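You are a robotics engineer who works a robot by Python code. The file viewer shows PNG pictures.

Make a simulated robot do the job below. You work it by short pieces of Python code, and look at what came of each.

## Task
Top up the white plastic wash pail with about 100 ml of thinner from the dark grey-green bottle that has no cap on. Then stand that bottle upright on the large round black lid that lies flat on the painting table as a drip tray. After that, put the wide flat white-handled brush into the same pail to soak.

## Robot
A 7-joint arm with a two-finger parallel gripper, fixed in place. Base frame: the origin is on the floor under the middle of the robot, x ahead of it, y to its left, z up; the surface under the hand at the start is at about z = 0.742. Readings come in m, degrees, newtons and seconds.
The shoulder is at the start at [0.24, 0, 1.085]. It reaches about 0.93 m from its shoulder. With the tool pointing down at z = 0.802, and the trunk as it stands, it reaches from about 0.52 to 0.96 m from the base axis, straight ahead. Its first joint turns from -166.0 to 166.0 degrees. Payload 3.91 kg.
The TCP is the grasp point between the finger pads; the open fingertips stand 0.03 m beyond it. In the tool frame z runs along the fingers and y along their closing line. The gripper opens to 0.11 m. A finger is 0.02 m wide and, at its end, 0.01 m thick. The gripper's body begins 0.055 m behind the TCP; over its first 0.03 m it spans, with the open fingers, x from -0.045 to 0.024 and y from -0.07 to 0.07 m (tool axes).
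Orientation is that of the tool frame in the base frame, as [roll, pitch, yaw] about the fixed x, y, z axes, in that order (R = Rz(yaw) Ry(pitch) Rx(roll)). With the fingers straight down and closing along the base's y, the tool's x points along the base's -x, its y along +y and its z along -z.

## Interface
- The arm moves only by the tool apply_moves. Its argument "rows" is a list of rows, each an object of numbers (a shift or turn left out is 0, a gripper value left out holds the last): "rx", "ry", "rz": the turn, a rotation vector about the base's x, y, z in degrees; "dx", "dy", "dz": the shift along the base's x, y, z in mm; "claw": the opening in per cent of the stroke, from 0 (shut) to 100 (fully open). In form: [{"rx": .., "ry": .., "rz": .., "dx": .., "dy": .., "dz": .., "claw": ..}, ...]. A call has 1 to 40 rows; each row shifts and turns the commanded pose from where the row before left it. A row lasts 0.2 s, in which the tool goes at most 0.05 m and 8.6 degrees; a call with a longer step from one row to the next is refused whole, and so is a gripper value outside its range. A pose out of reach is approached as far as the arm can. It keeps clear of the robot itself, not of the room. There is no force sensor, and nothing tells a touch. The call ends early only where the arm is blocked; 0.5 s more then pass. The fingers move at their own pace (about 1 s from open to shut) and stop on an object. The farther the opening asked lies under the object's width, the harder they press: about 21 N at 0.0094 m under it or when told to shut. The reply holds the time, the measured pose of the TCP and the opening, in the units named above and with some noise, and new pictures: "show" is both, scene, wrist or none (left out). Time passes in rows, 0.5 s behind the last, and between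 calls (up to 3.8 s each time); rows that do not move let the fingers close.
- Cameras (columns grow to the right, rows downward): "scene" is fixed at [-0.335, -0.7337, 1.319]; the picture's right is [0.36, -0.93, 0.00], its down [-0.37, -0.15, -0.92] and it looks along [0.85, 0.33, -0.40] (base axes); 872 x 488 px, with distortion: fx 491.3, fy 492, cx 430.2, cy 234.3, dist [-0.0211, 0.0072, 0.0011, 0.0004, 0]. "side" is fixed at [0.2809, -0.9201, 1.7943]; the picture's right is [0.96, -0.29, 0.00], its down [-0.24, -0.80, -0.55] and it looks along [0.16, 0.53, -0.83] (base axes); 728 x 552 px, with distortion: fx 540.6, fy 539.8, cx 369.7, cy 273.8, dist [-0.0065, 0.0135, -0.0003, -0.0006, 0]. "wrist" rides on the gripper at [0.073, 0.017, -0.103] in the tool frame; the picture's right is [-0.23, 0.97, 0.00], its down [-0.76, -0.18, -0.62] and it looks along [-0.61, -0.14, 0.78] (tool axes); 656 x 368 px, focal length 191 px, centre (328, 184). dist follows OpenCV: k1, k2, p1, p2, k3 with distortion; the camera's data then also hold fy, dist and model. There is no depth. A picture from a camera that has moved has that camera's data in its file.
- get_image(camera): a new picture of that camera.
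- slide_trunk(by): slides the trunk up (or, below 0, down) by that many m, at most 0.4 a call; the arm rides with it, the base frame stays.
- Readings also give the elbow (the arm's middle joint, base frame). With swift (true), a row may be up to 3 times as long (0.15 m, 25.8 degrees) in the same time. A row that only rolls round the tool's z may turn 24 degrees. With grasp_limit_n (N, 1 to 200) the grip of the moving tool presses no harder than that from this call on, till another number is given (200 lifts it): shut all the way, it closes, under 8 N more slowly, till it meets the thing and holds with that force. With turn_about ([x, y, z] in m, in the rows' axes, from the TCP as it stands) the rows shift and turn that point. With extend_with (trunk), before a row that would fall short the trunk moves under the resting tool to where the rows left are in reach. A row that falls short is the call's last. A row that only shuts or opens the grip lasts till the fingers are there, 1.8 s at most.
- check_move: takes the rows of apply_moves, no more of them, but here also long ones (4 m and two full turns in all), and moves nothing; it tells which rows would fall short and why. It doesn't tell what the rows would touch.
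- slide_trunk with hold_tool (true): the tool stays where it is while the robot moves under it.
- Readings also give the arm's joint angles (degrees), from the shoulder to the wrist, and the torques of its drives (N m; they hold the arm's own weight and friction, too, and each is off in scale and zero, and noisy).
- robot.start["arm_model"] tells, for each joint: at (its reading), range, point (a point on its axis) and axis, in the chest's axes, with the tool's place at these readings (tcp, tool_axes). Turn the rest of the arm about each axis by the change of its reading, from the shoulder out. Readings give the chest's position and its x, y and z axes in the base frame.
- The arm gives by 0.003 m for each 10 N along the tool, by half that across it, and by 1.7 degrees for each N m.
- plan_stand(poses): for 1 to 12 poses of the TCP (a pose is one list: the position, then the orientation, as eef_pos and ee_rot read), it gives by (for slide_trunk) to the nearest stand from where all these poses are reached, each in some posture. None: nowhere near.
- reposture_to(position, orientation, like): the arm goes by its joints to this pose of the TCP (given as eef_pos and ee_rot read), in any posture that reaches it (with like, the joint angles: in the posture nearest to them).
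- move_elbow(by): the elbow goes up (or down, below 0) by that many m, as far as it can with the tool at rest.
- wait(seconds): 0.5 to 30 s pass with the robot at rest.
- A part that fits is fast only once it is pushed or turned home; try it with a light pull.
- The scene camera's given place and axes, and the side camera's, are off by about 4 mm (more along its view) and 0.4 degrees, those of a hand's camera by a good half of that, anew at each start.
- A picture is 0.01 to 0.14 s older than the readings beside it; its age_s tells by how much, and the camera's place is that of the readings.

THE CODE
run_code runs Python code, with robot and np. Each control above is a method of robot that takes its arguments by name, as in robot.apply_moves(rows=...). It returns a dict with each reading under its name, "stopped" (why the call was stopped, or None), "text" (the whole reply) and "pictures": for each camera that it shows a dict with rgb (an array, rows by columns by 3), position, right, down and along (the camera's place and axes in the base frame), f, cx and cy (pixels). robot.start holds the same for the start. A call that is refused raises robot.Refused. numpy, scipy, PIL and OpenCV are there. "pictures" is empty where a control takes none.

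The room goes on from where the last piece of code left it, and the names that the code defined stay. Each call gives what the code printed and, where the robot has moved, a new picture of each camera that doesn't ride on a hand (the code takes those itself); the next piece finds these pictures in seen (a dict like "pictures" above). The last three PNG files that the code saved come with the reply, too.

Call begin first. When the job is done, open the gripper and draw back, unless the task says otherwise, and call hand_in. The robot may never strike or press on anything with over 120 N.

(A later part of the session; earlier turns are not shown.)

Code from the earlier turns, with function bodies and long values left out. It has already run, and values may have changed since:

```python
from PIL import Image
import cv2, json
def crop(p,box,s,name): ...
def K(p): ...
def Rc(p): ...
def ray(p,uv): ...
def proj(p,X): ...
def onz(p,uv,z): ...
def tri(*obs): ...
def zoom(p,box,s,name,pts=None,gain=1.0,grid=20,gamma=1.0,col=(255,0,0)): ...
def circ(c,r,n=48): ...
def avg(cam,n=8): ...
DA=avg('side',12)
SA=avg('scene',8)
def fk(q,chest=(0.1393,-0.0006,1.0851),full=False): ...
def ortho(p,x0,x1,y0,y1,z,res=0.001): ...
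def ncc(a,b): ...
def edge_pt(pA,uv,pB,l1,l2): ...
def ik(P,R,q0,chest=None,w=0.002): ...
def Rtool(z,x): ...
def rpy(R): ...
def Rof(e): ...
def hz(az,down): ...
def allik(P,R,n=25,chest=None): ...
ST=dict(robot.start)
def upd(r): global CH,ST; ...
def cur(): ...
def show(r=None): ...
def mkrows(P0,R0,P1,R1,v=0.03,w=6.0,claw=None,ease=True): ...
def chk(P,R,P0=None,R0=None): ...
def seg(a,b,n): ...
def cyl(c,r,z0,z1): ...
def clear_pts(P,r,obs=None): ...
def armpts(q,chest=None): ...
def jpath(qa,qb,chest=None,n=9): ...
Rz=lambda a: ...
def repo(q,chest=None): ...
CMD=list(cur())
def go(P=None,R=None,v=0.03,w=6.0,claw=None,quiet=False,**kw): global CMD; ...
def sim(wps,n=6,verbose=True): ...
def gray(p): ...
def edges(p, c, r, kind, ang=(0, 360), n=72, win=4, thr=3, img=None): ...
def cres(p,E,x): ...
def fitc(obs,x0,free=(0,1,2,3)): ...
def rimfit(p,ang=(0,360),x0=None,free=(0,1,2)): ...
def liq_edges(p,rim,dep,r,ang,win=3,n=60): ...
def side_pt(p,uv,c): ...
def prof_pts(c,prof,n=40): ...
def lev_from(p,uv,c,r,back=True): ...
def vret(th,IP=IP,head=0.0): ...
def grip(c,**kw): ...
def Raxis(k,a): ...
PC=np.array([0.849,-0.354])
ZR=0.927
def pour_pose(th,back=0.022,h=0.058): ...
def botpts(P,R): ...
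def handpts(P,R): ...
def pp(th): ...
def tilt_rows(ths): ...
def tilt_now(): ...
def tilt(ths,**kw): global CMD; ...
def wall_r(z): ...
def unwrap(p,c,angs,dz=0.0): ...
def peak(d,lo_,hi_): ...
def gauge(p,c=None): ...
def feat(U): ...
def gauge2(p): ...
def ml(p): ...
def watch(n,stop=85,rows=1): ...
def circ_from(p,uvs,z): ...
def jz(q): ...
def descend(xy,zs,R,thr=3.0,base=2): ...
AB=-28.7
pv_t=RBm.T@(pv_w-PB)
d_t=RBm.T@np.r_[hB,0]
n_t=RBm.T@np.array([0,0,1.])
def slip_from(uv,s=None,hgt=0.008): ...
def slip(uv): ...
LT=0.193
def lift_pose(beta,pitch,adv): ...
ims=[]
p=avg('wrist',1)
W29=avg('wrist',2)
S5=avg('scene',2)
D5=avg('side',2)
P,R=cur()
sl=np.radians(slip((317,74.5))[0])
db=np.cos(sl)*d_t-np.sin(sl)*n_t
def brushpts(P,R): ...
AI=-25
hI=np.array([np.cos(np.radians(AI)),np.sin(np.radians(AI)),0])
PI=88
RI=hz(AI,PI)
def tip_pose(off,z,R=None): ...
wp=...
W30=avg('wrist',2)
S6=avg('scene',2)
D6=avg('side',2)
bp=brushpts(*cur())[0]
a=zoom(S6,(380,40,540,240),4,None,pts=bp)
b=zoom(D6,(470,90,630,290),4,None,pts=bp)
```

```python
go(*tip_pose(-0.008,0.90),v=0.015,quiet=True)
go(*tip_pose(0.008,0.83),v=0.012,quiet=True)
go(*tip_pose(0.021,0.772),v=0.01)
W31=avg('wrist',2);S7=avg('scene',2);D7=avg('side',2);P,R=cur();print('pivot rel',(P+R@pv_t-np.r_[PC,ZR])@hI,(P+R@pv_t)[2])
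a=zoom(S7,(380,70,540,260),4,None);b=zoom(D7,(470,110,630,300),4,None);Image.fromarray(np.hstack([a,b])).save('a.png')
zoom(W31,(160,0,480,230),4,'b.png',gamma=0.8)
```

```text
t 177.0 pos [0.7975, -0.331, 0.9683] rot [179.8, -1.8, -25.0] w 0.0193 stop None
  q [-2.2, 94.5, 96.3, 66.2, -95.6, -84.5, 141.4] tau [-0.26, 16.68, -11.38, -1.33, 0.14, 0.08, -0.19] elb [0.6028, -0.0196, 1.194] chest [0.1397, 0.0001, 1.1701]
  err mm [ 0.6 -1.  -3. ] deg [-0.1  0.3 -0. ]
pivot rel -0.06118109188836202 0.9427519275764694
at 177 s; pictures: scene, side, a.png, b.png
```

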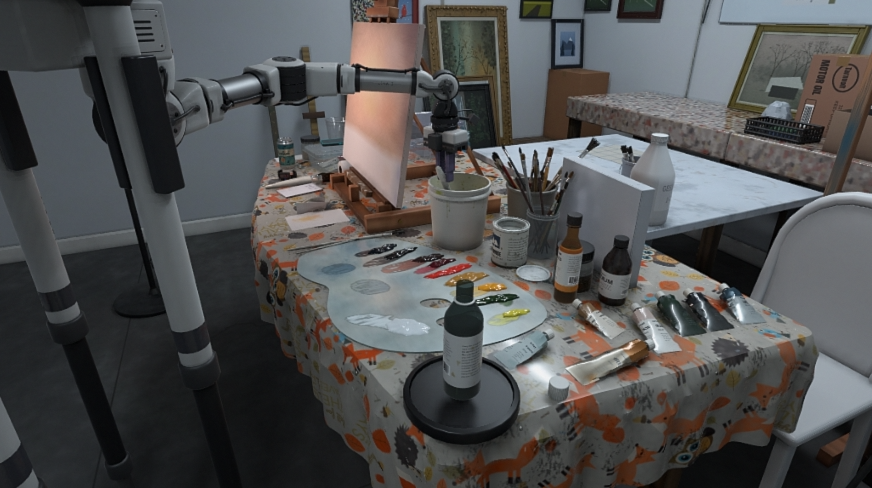

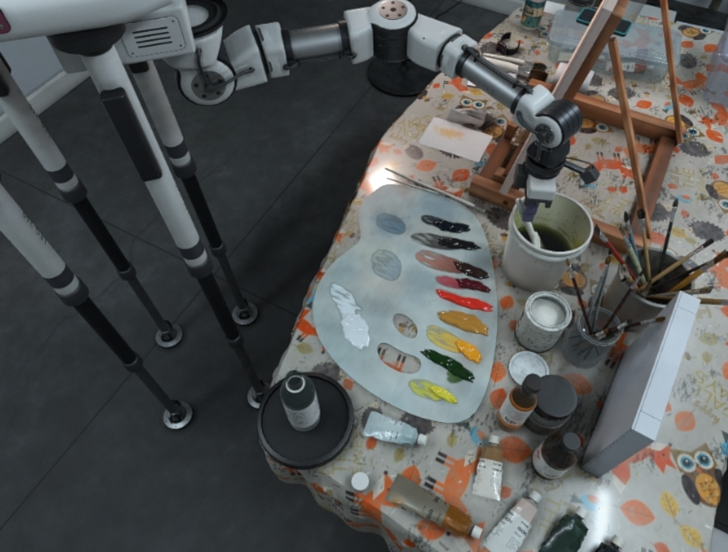

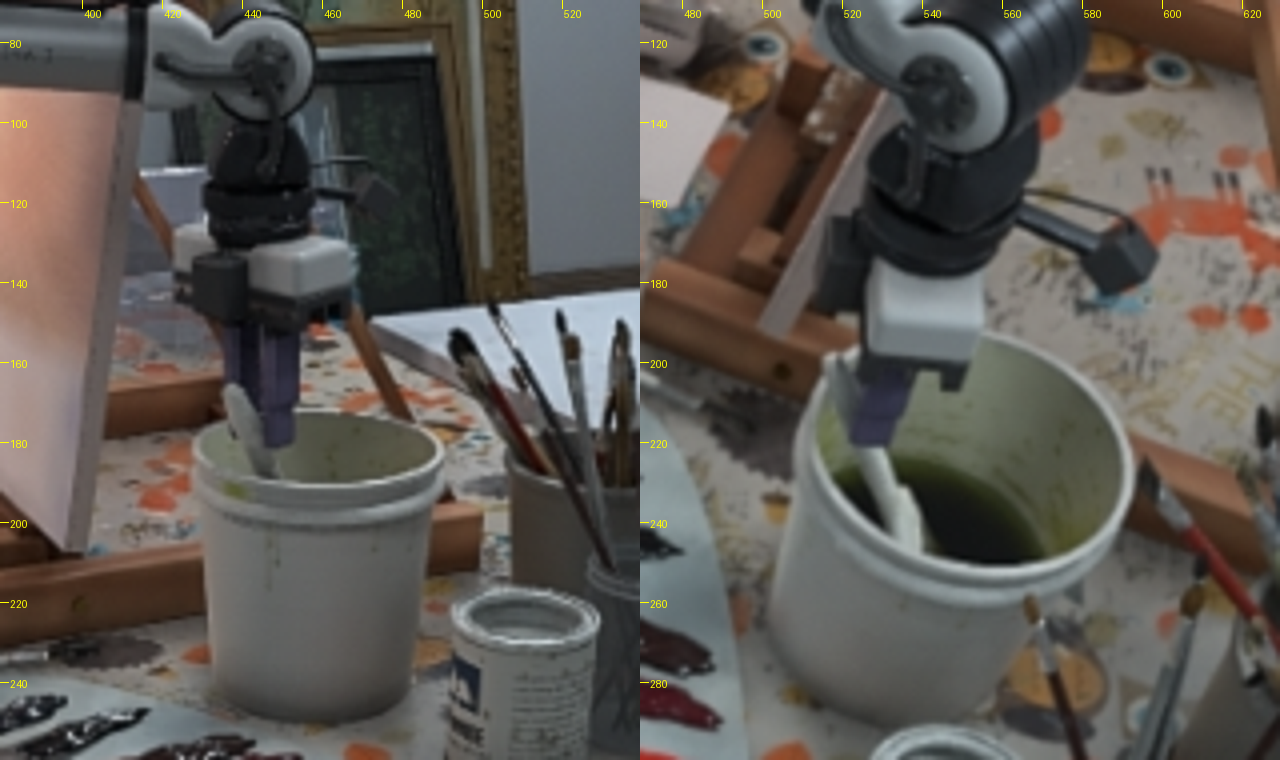

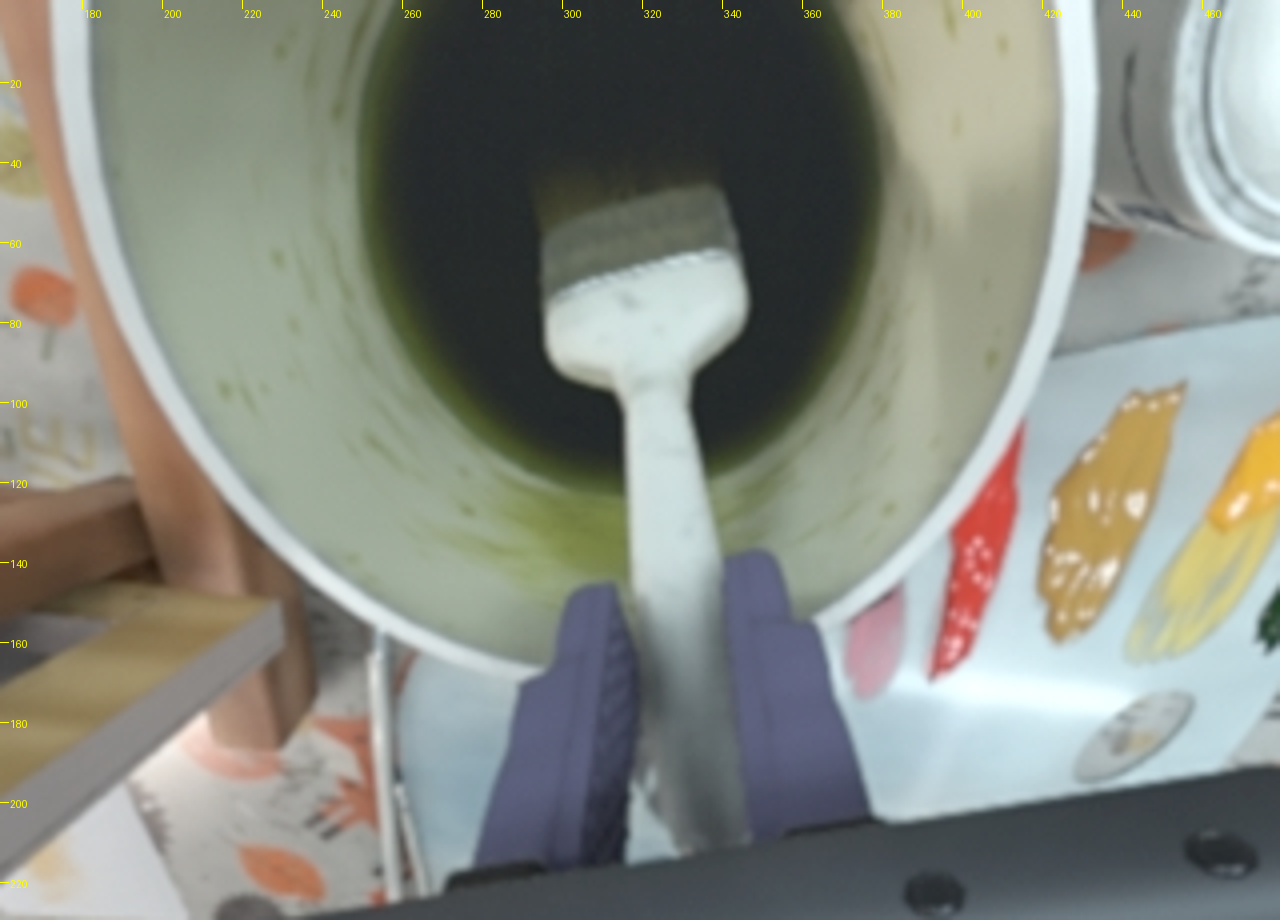

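```python
def shift_of(p,ref):
    a=gray(p)[56:110,290:354];t=gray(ref)[64:102,296:348]
    m=cv2.matchTemplate(a,t,cv2.TM_CCOEFF_NORMED);i,j=np.unravel_index(m.argmax(),m.shape);di=i-8
    if 0<i<m.shape[0]-1: x,y,z=m[i-1:i+2,j];di+=0.5*(x-z)/(x-2*y+z)
    return round(float(di),2),int(j-6),round(float(m.max()),2)
P0=CMD[0]+0.002*hI
for k in range(1,11):
    go(P0-[0,0,0.0025*k+0.001],v=0.01,quiet=True);p=avg('wrist',1);s=shift_of(p,W31);P,R=cur()
    print(k,P,'model tip z',(P+R@(pv_t+LT*db))[2].round(4),s,ST['joint torques'],ST['width'])
    if abs(s[0])>0.7: break
W32=p;zoom(W32,(160,0,480,230),4,'b.png',gamma=0.8)
```

```text
1 [ 0.7991 -0.3313  0.9669] model tip z 0.7673 (0.07, 0, 1.0) [-0.39, 16.5, -11.22, -1.31, 0.19, 0.12, -0.18] 0.0193
2 [ 0.8006 -0.3313  0.9636] model tip z 0.764 (0.1, 0, 1.0) [0.22, 16.52, -11.29, -1.36, 0.19, 0.14, -0.18] 0.0193
3 [ 0.7999 -0.3315  0.9626] model tip z 0.763 (0.1, 0, 1.0) [0.25, 16.38, -11.31, -1.43, 0.16, 0.1, -0.18] 0.0193
4 [ 0.8002 -0.3318  0.9582] model tip z 0.7586 (0.11, 0, 1.0) [-0.23, 16.35, -11.28, -1.16, 0.11, 0.14, -0.19] 0.0193
5 [ 0.8002 -0.3307  0.9568] model tip z 0.7572 (-0.18, 0, 1.0) [0.05, 16.65, -10.79, -1.19, 0.18, 0.11, -0.19] 0.0193
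6 [ 0.7992 -0.3318  0.9525] model tip z 0.7533 (-2.03, -1, 0.99) [-0.1, 15.83, -10.27, -1.13, 0.21, 0.14, -0.17] 0.0193
at 180 s; pictures: scene, side, b.png
```

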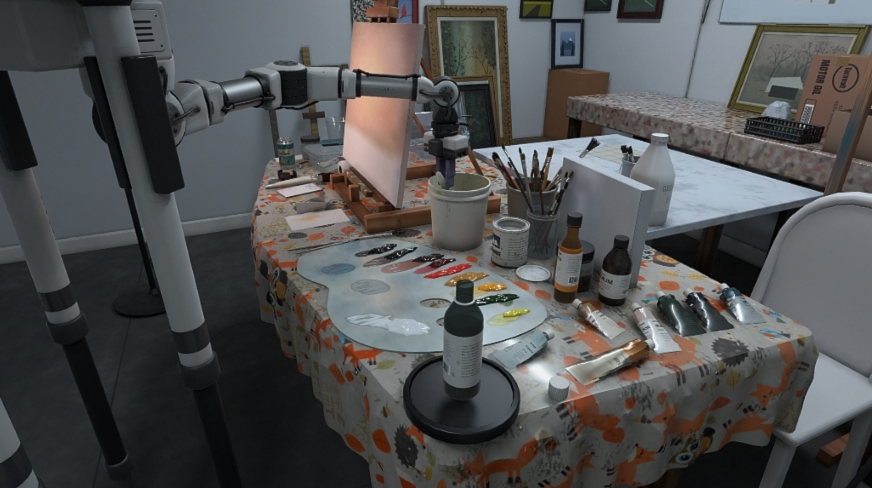

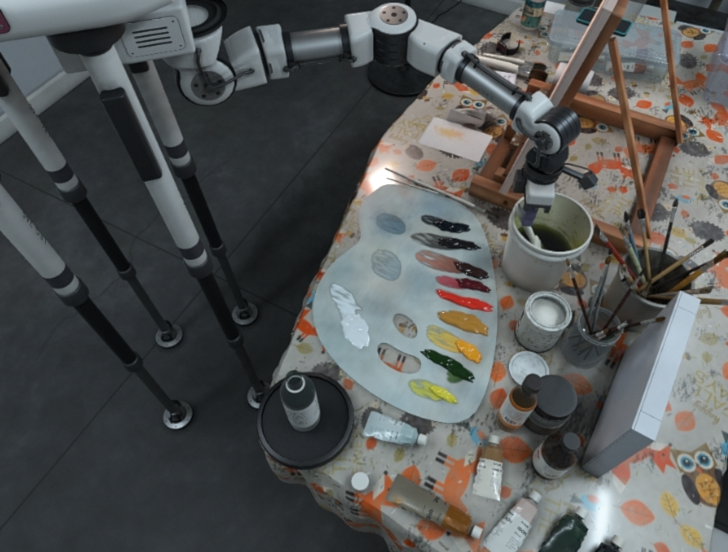

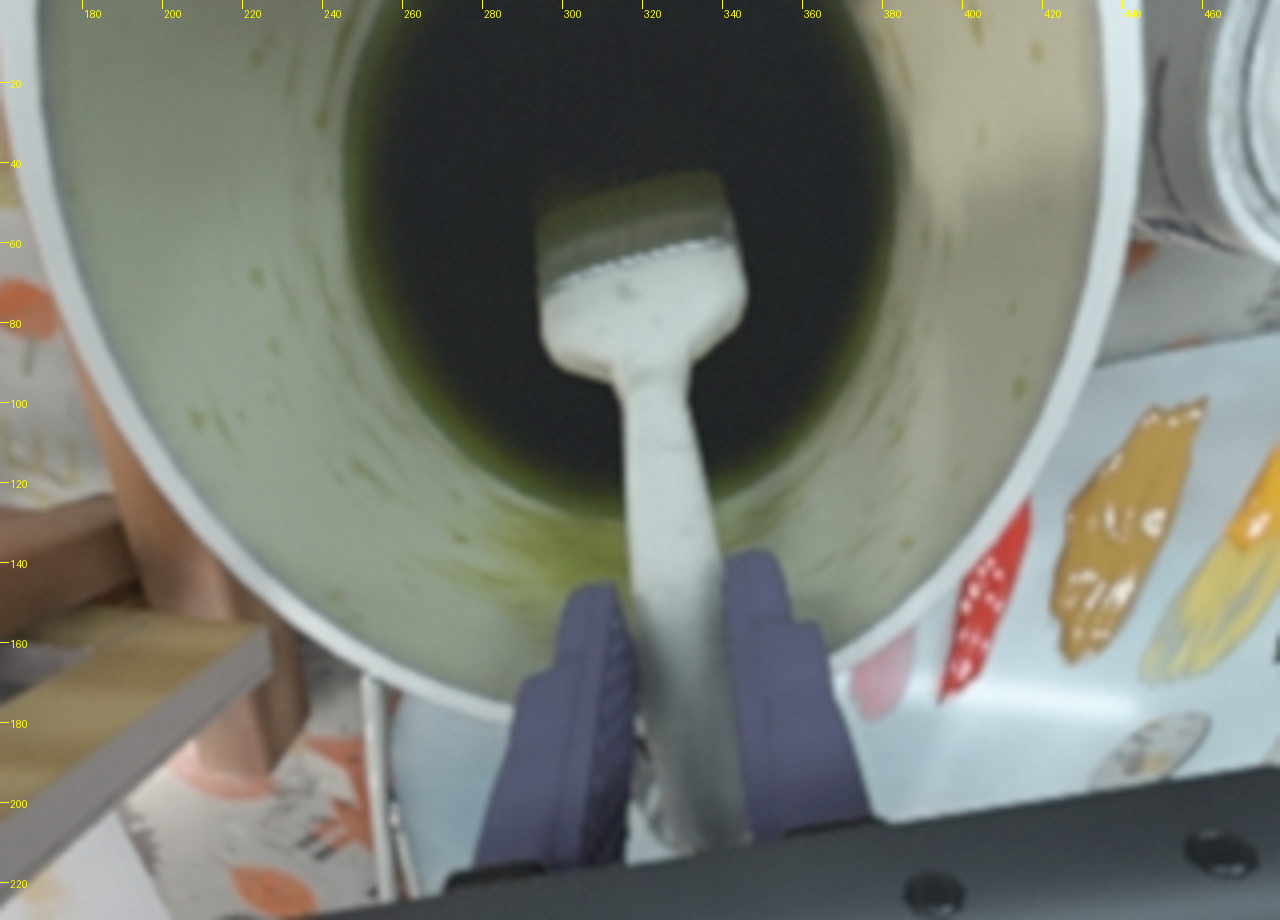

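```python
grip(21);grip(30);upd(robot.wait(seconds=1))
W33=avg('wrist',1)
go(CMD[0]+[0,0,0.05]+0.005*hI,v=0.012,quiet=True)
go(CMD[0]+[0,0,0.05]-0.02*hI,hz(AI,70),v=0.02,claw=100)
W34=avg('wrist',2)
a=zoom(W33,(200,0,440,230),3,None,gamma=0.8);b=zoom(W34,(200,0,440,230),3,None,gamma=0.8);Image.fromarray(np.hstack([a,b])).save('a.png')
```

```text
t 181.2 pos [0.7994, -0.332, 0.9522] rot [179.8, -2.1, -24.9] w 0.0233 stop None
  q [-1.9, 93.1, 96.6, 65.5, -94.5, -83.6, 141.7] tau [0.38, 16.47, -11.26, -1.66, 0.09, 0.02, -0.13] elb [0.5995, -0.0243, 1.1858] chest [0.1395, 0.0001, 1.1701]
t 182.2 pos [0.7994, -0.332, 0.9523] rot [179.8, -2.1, -24.9] w 0.0331 stop None
  q [-1.9, 93.1, 96.6, 65.5, -94.5, -83.6, 141.7] tau [-0.04, 16.4, -11.16, -1.42, 0.14, 0.06, -0.16] elb [0.5995, -0.0243, 1.1858] chest [0.1395, 0.0001, 1.1701]
t 186.9 pos [0.7855, -0.3268, 1.0536] rot [179.9, -19.6, -25.0] w 0.1097 stop None
  q [-12.1, 104.6, 92.6, 86.1, -89.8, -75.6, 129.5] tau [-0.07, 14.03, -12.48, -2.88, 0.37, 0.25, -0.16] elb [0.5913, 0.0426, 1.2452] chest [0.1389, -0.0011, 1.1583]
  err mm [ 0.4 -2.3 -1.7] deg [ 0.1  0.4 -0. ]
at 187 s; pictures: scene, side, a.png
```

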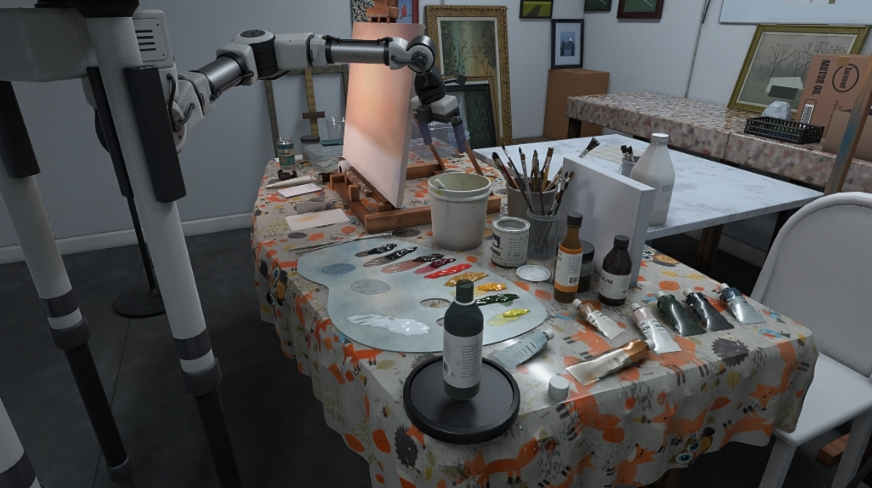

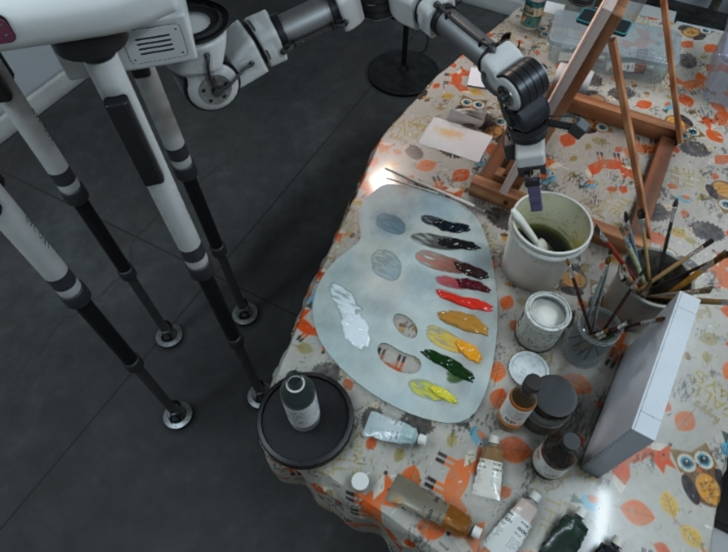

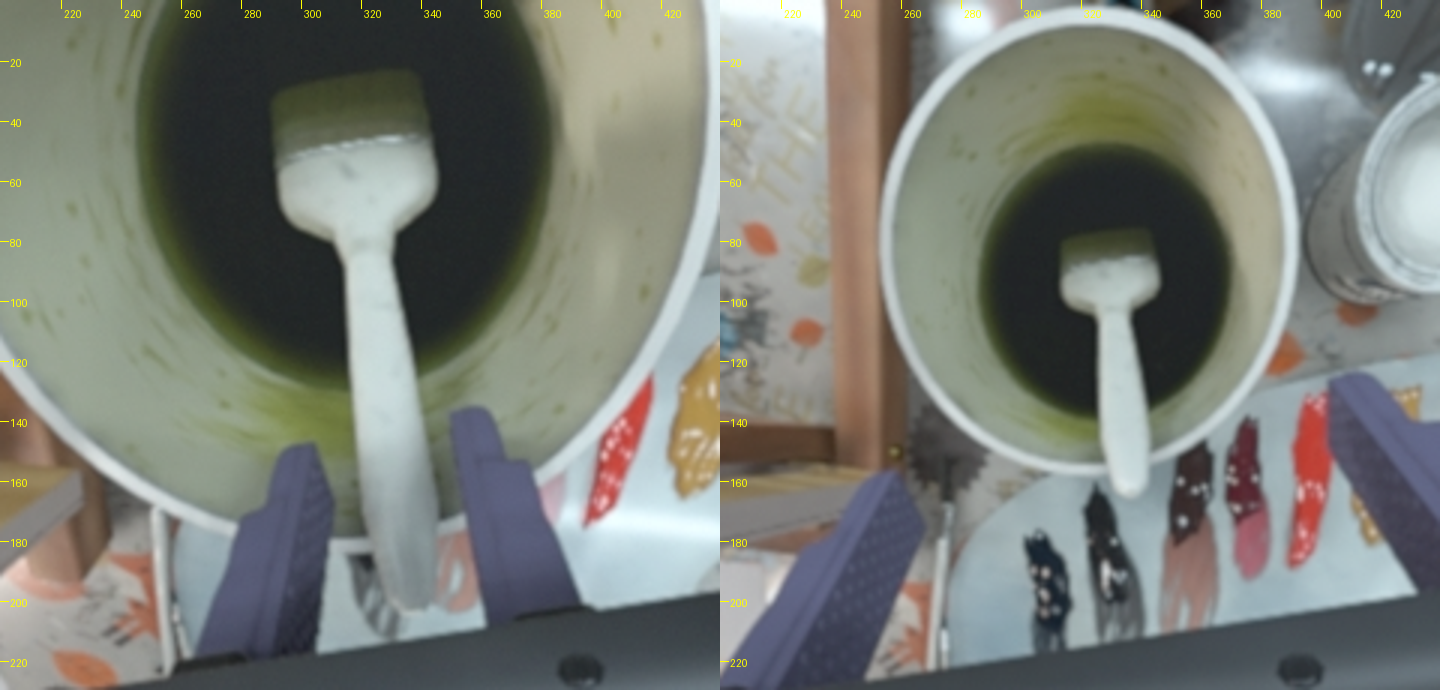

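```python
wp=[([0.68,-0.28,1.12],hz(-28,68)),([0.62,-0.10,1.15],hz(-25,68))]
sim(wp,n=2)
for w_ in wp: go(*w_,v=0.025,quiet=True)
upd(robot.wait(seconds=5));show()
SE=avg('scene',3);DE=avg('side',3)
def diff(a,b):
    A=a['f32'];Bq=b['f32'];Bq=Bq*(A.mean((0,1))/Bq.mean((0,1)));return np.clip(np.abs(A-Bq)*4,0,255).astype(np.uint8)
Image.fromarray(diff(DA,DE)).resize((1092,828)).save('a.png');Image.fromarray(diff(SA,SE)).resize((1308,732)).save('b.png')
zoom(SE,(380,140,780,460),3,'c.png',grid=0,gamma=0.8)
```

```text
sim [ 0.68 -0.28  1.12] [-26. 112.  82. 110. -94. -79. 120.] 0.0 elb [0.55 0.11 1.3 ] (np.float64(0.091), 'canvas')
sim [ 0.62 -0.1   1.15] [ -58.  106.   64.  130. -102.  -85.  127.] 0.0 elb [0.45 0.27 1.27] (np.float64(0.175), 'canvas')
every row is in reach
t 197.2 pos [0.6213, -0.1013, 1.1485] rot [179.9, -21.9, -25.3] w 0.1097 stop None
  q [-57.0, 104.4, 63.9, 130.2, -100.7, -86.2, 127.1] tau [0.25, 8.74, -10.3, -3.78, 0.41, 0.24, -0.17] elb [0.4496, 0.272, 1.2636] chest [0.14, -0.0003, 1.1576]
at 197 s; pictures: scene, side, a.png, b.png, c.png
```

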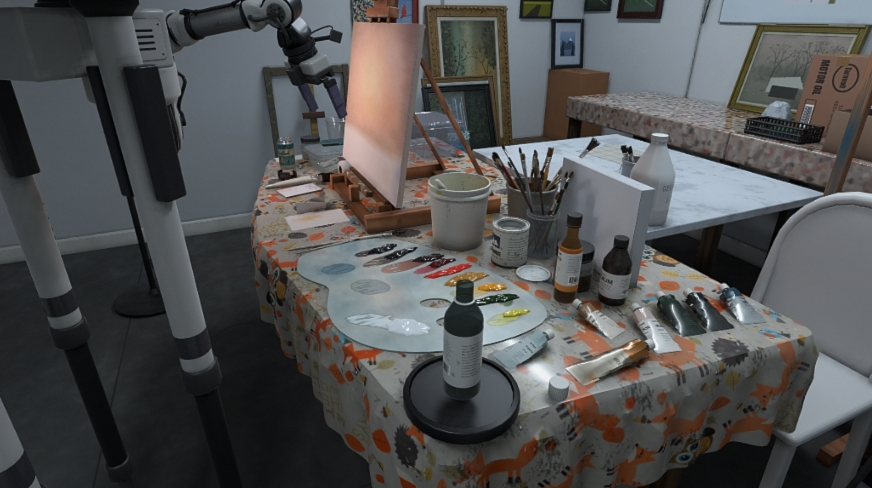

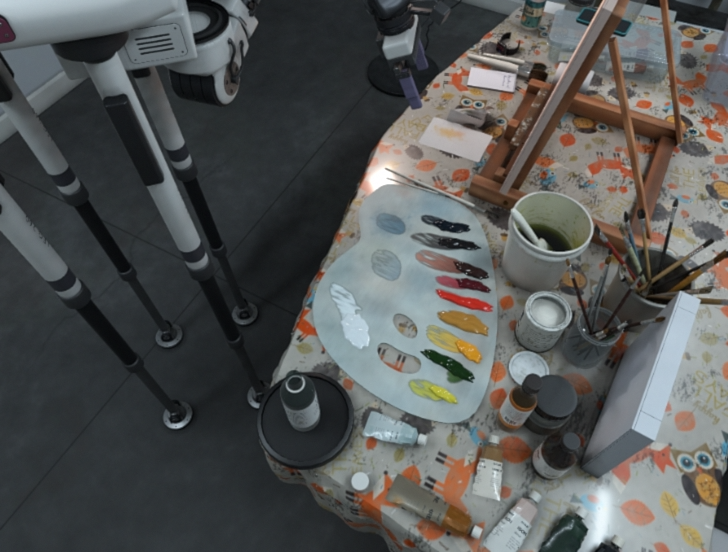

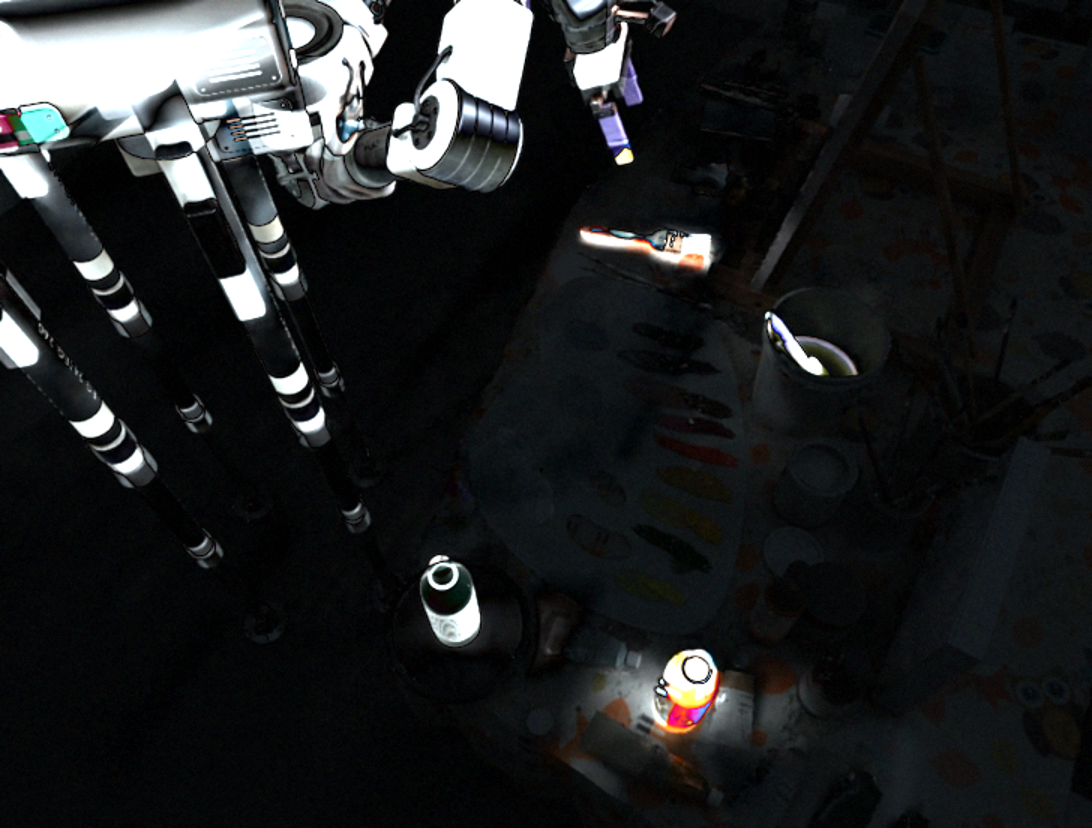

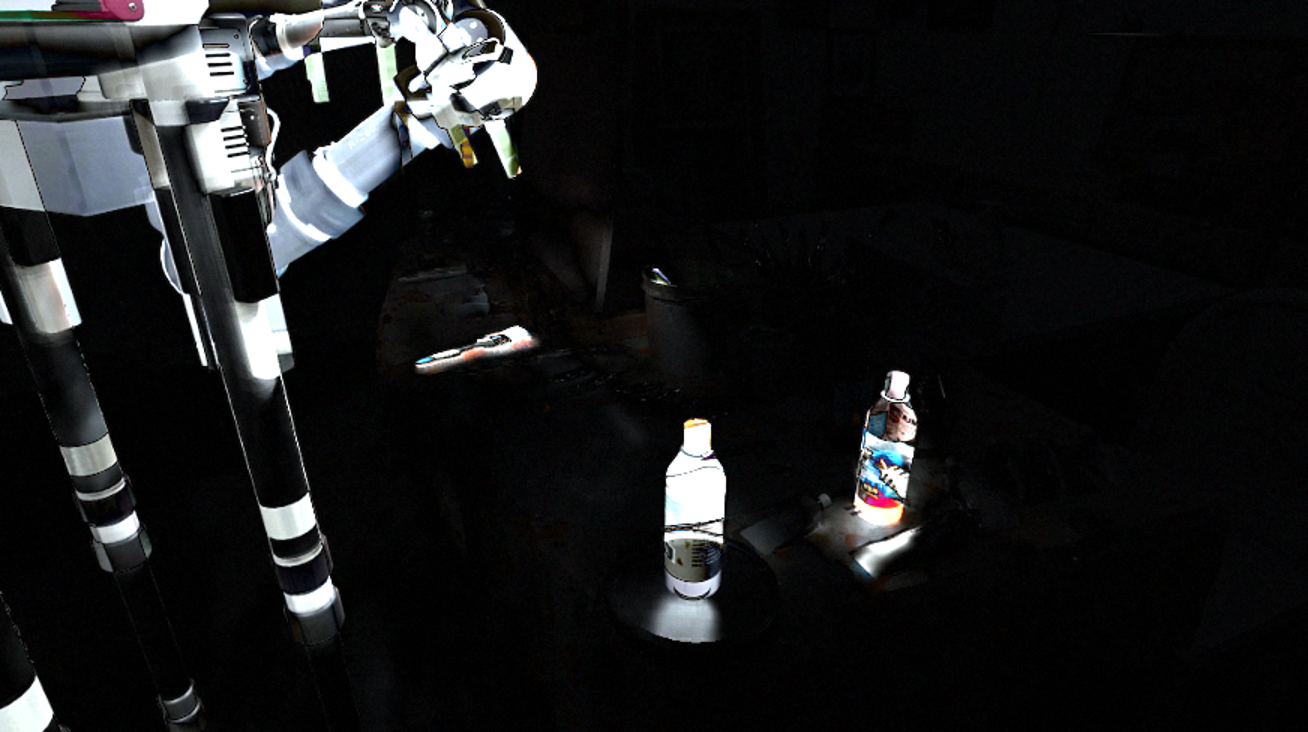

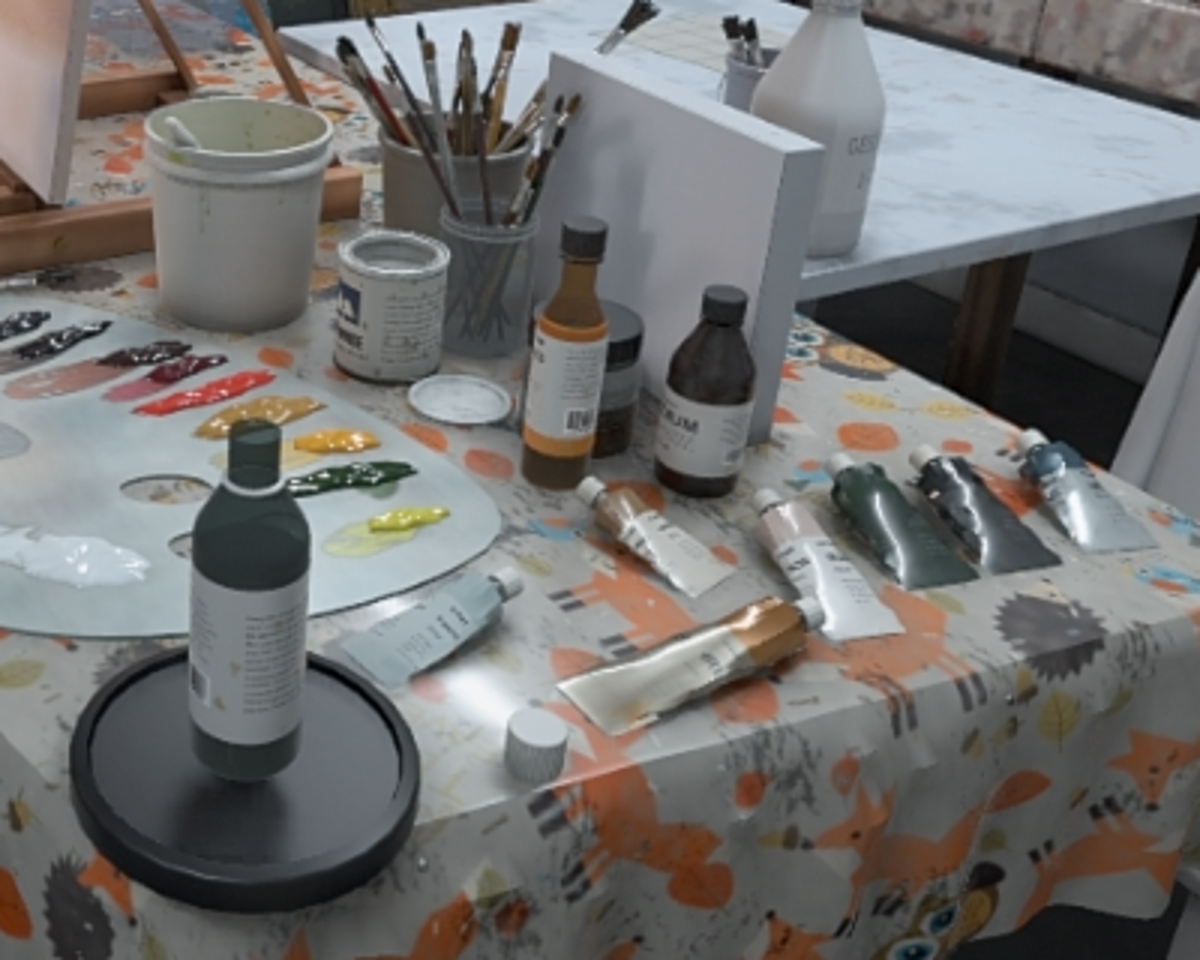

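Request:
hand_in()

```text
Handed in.
```

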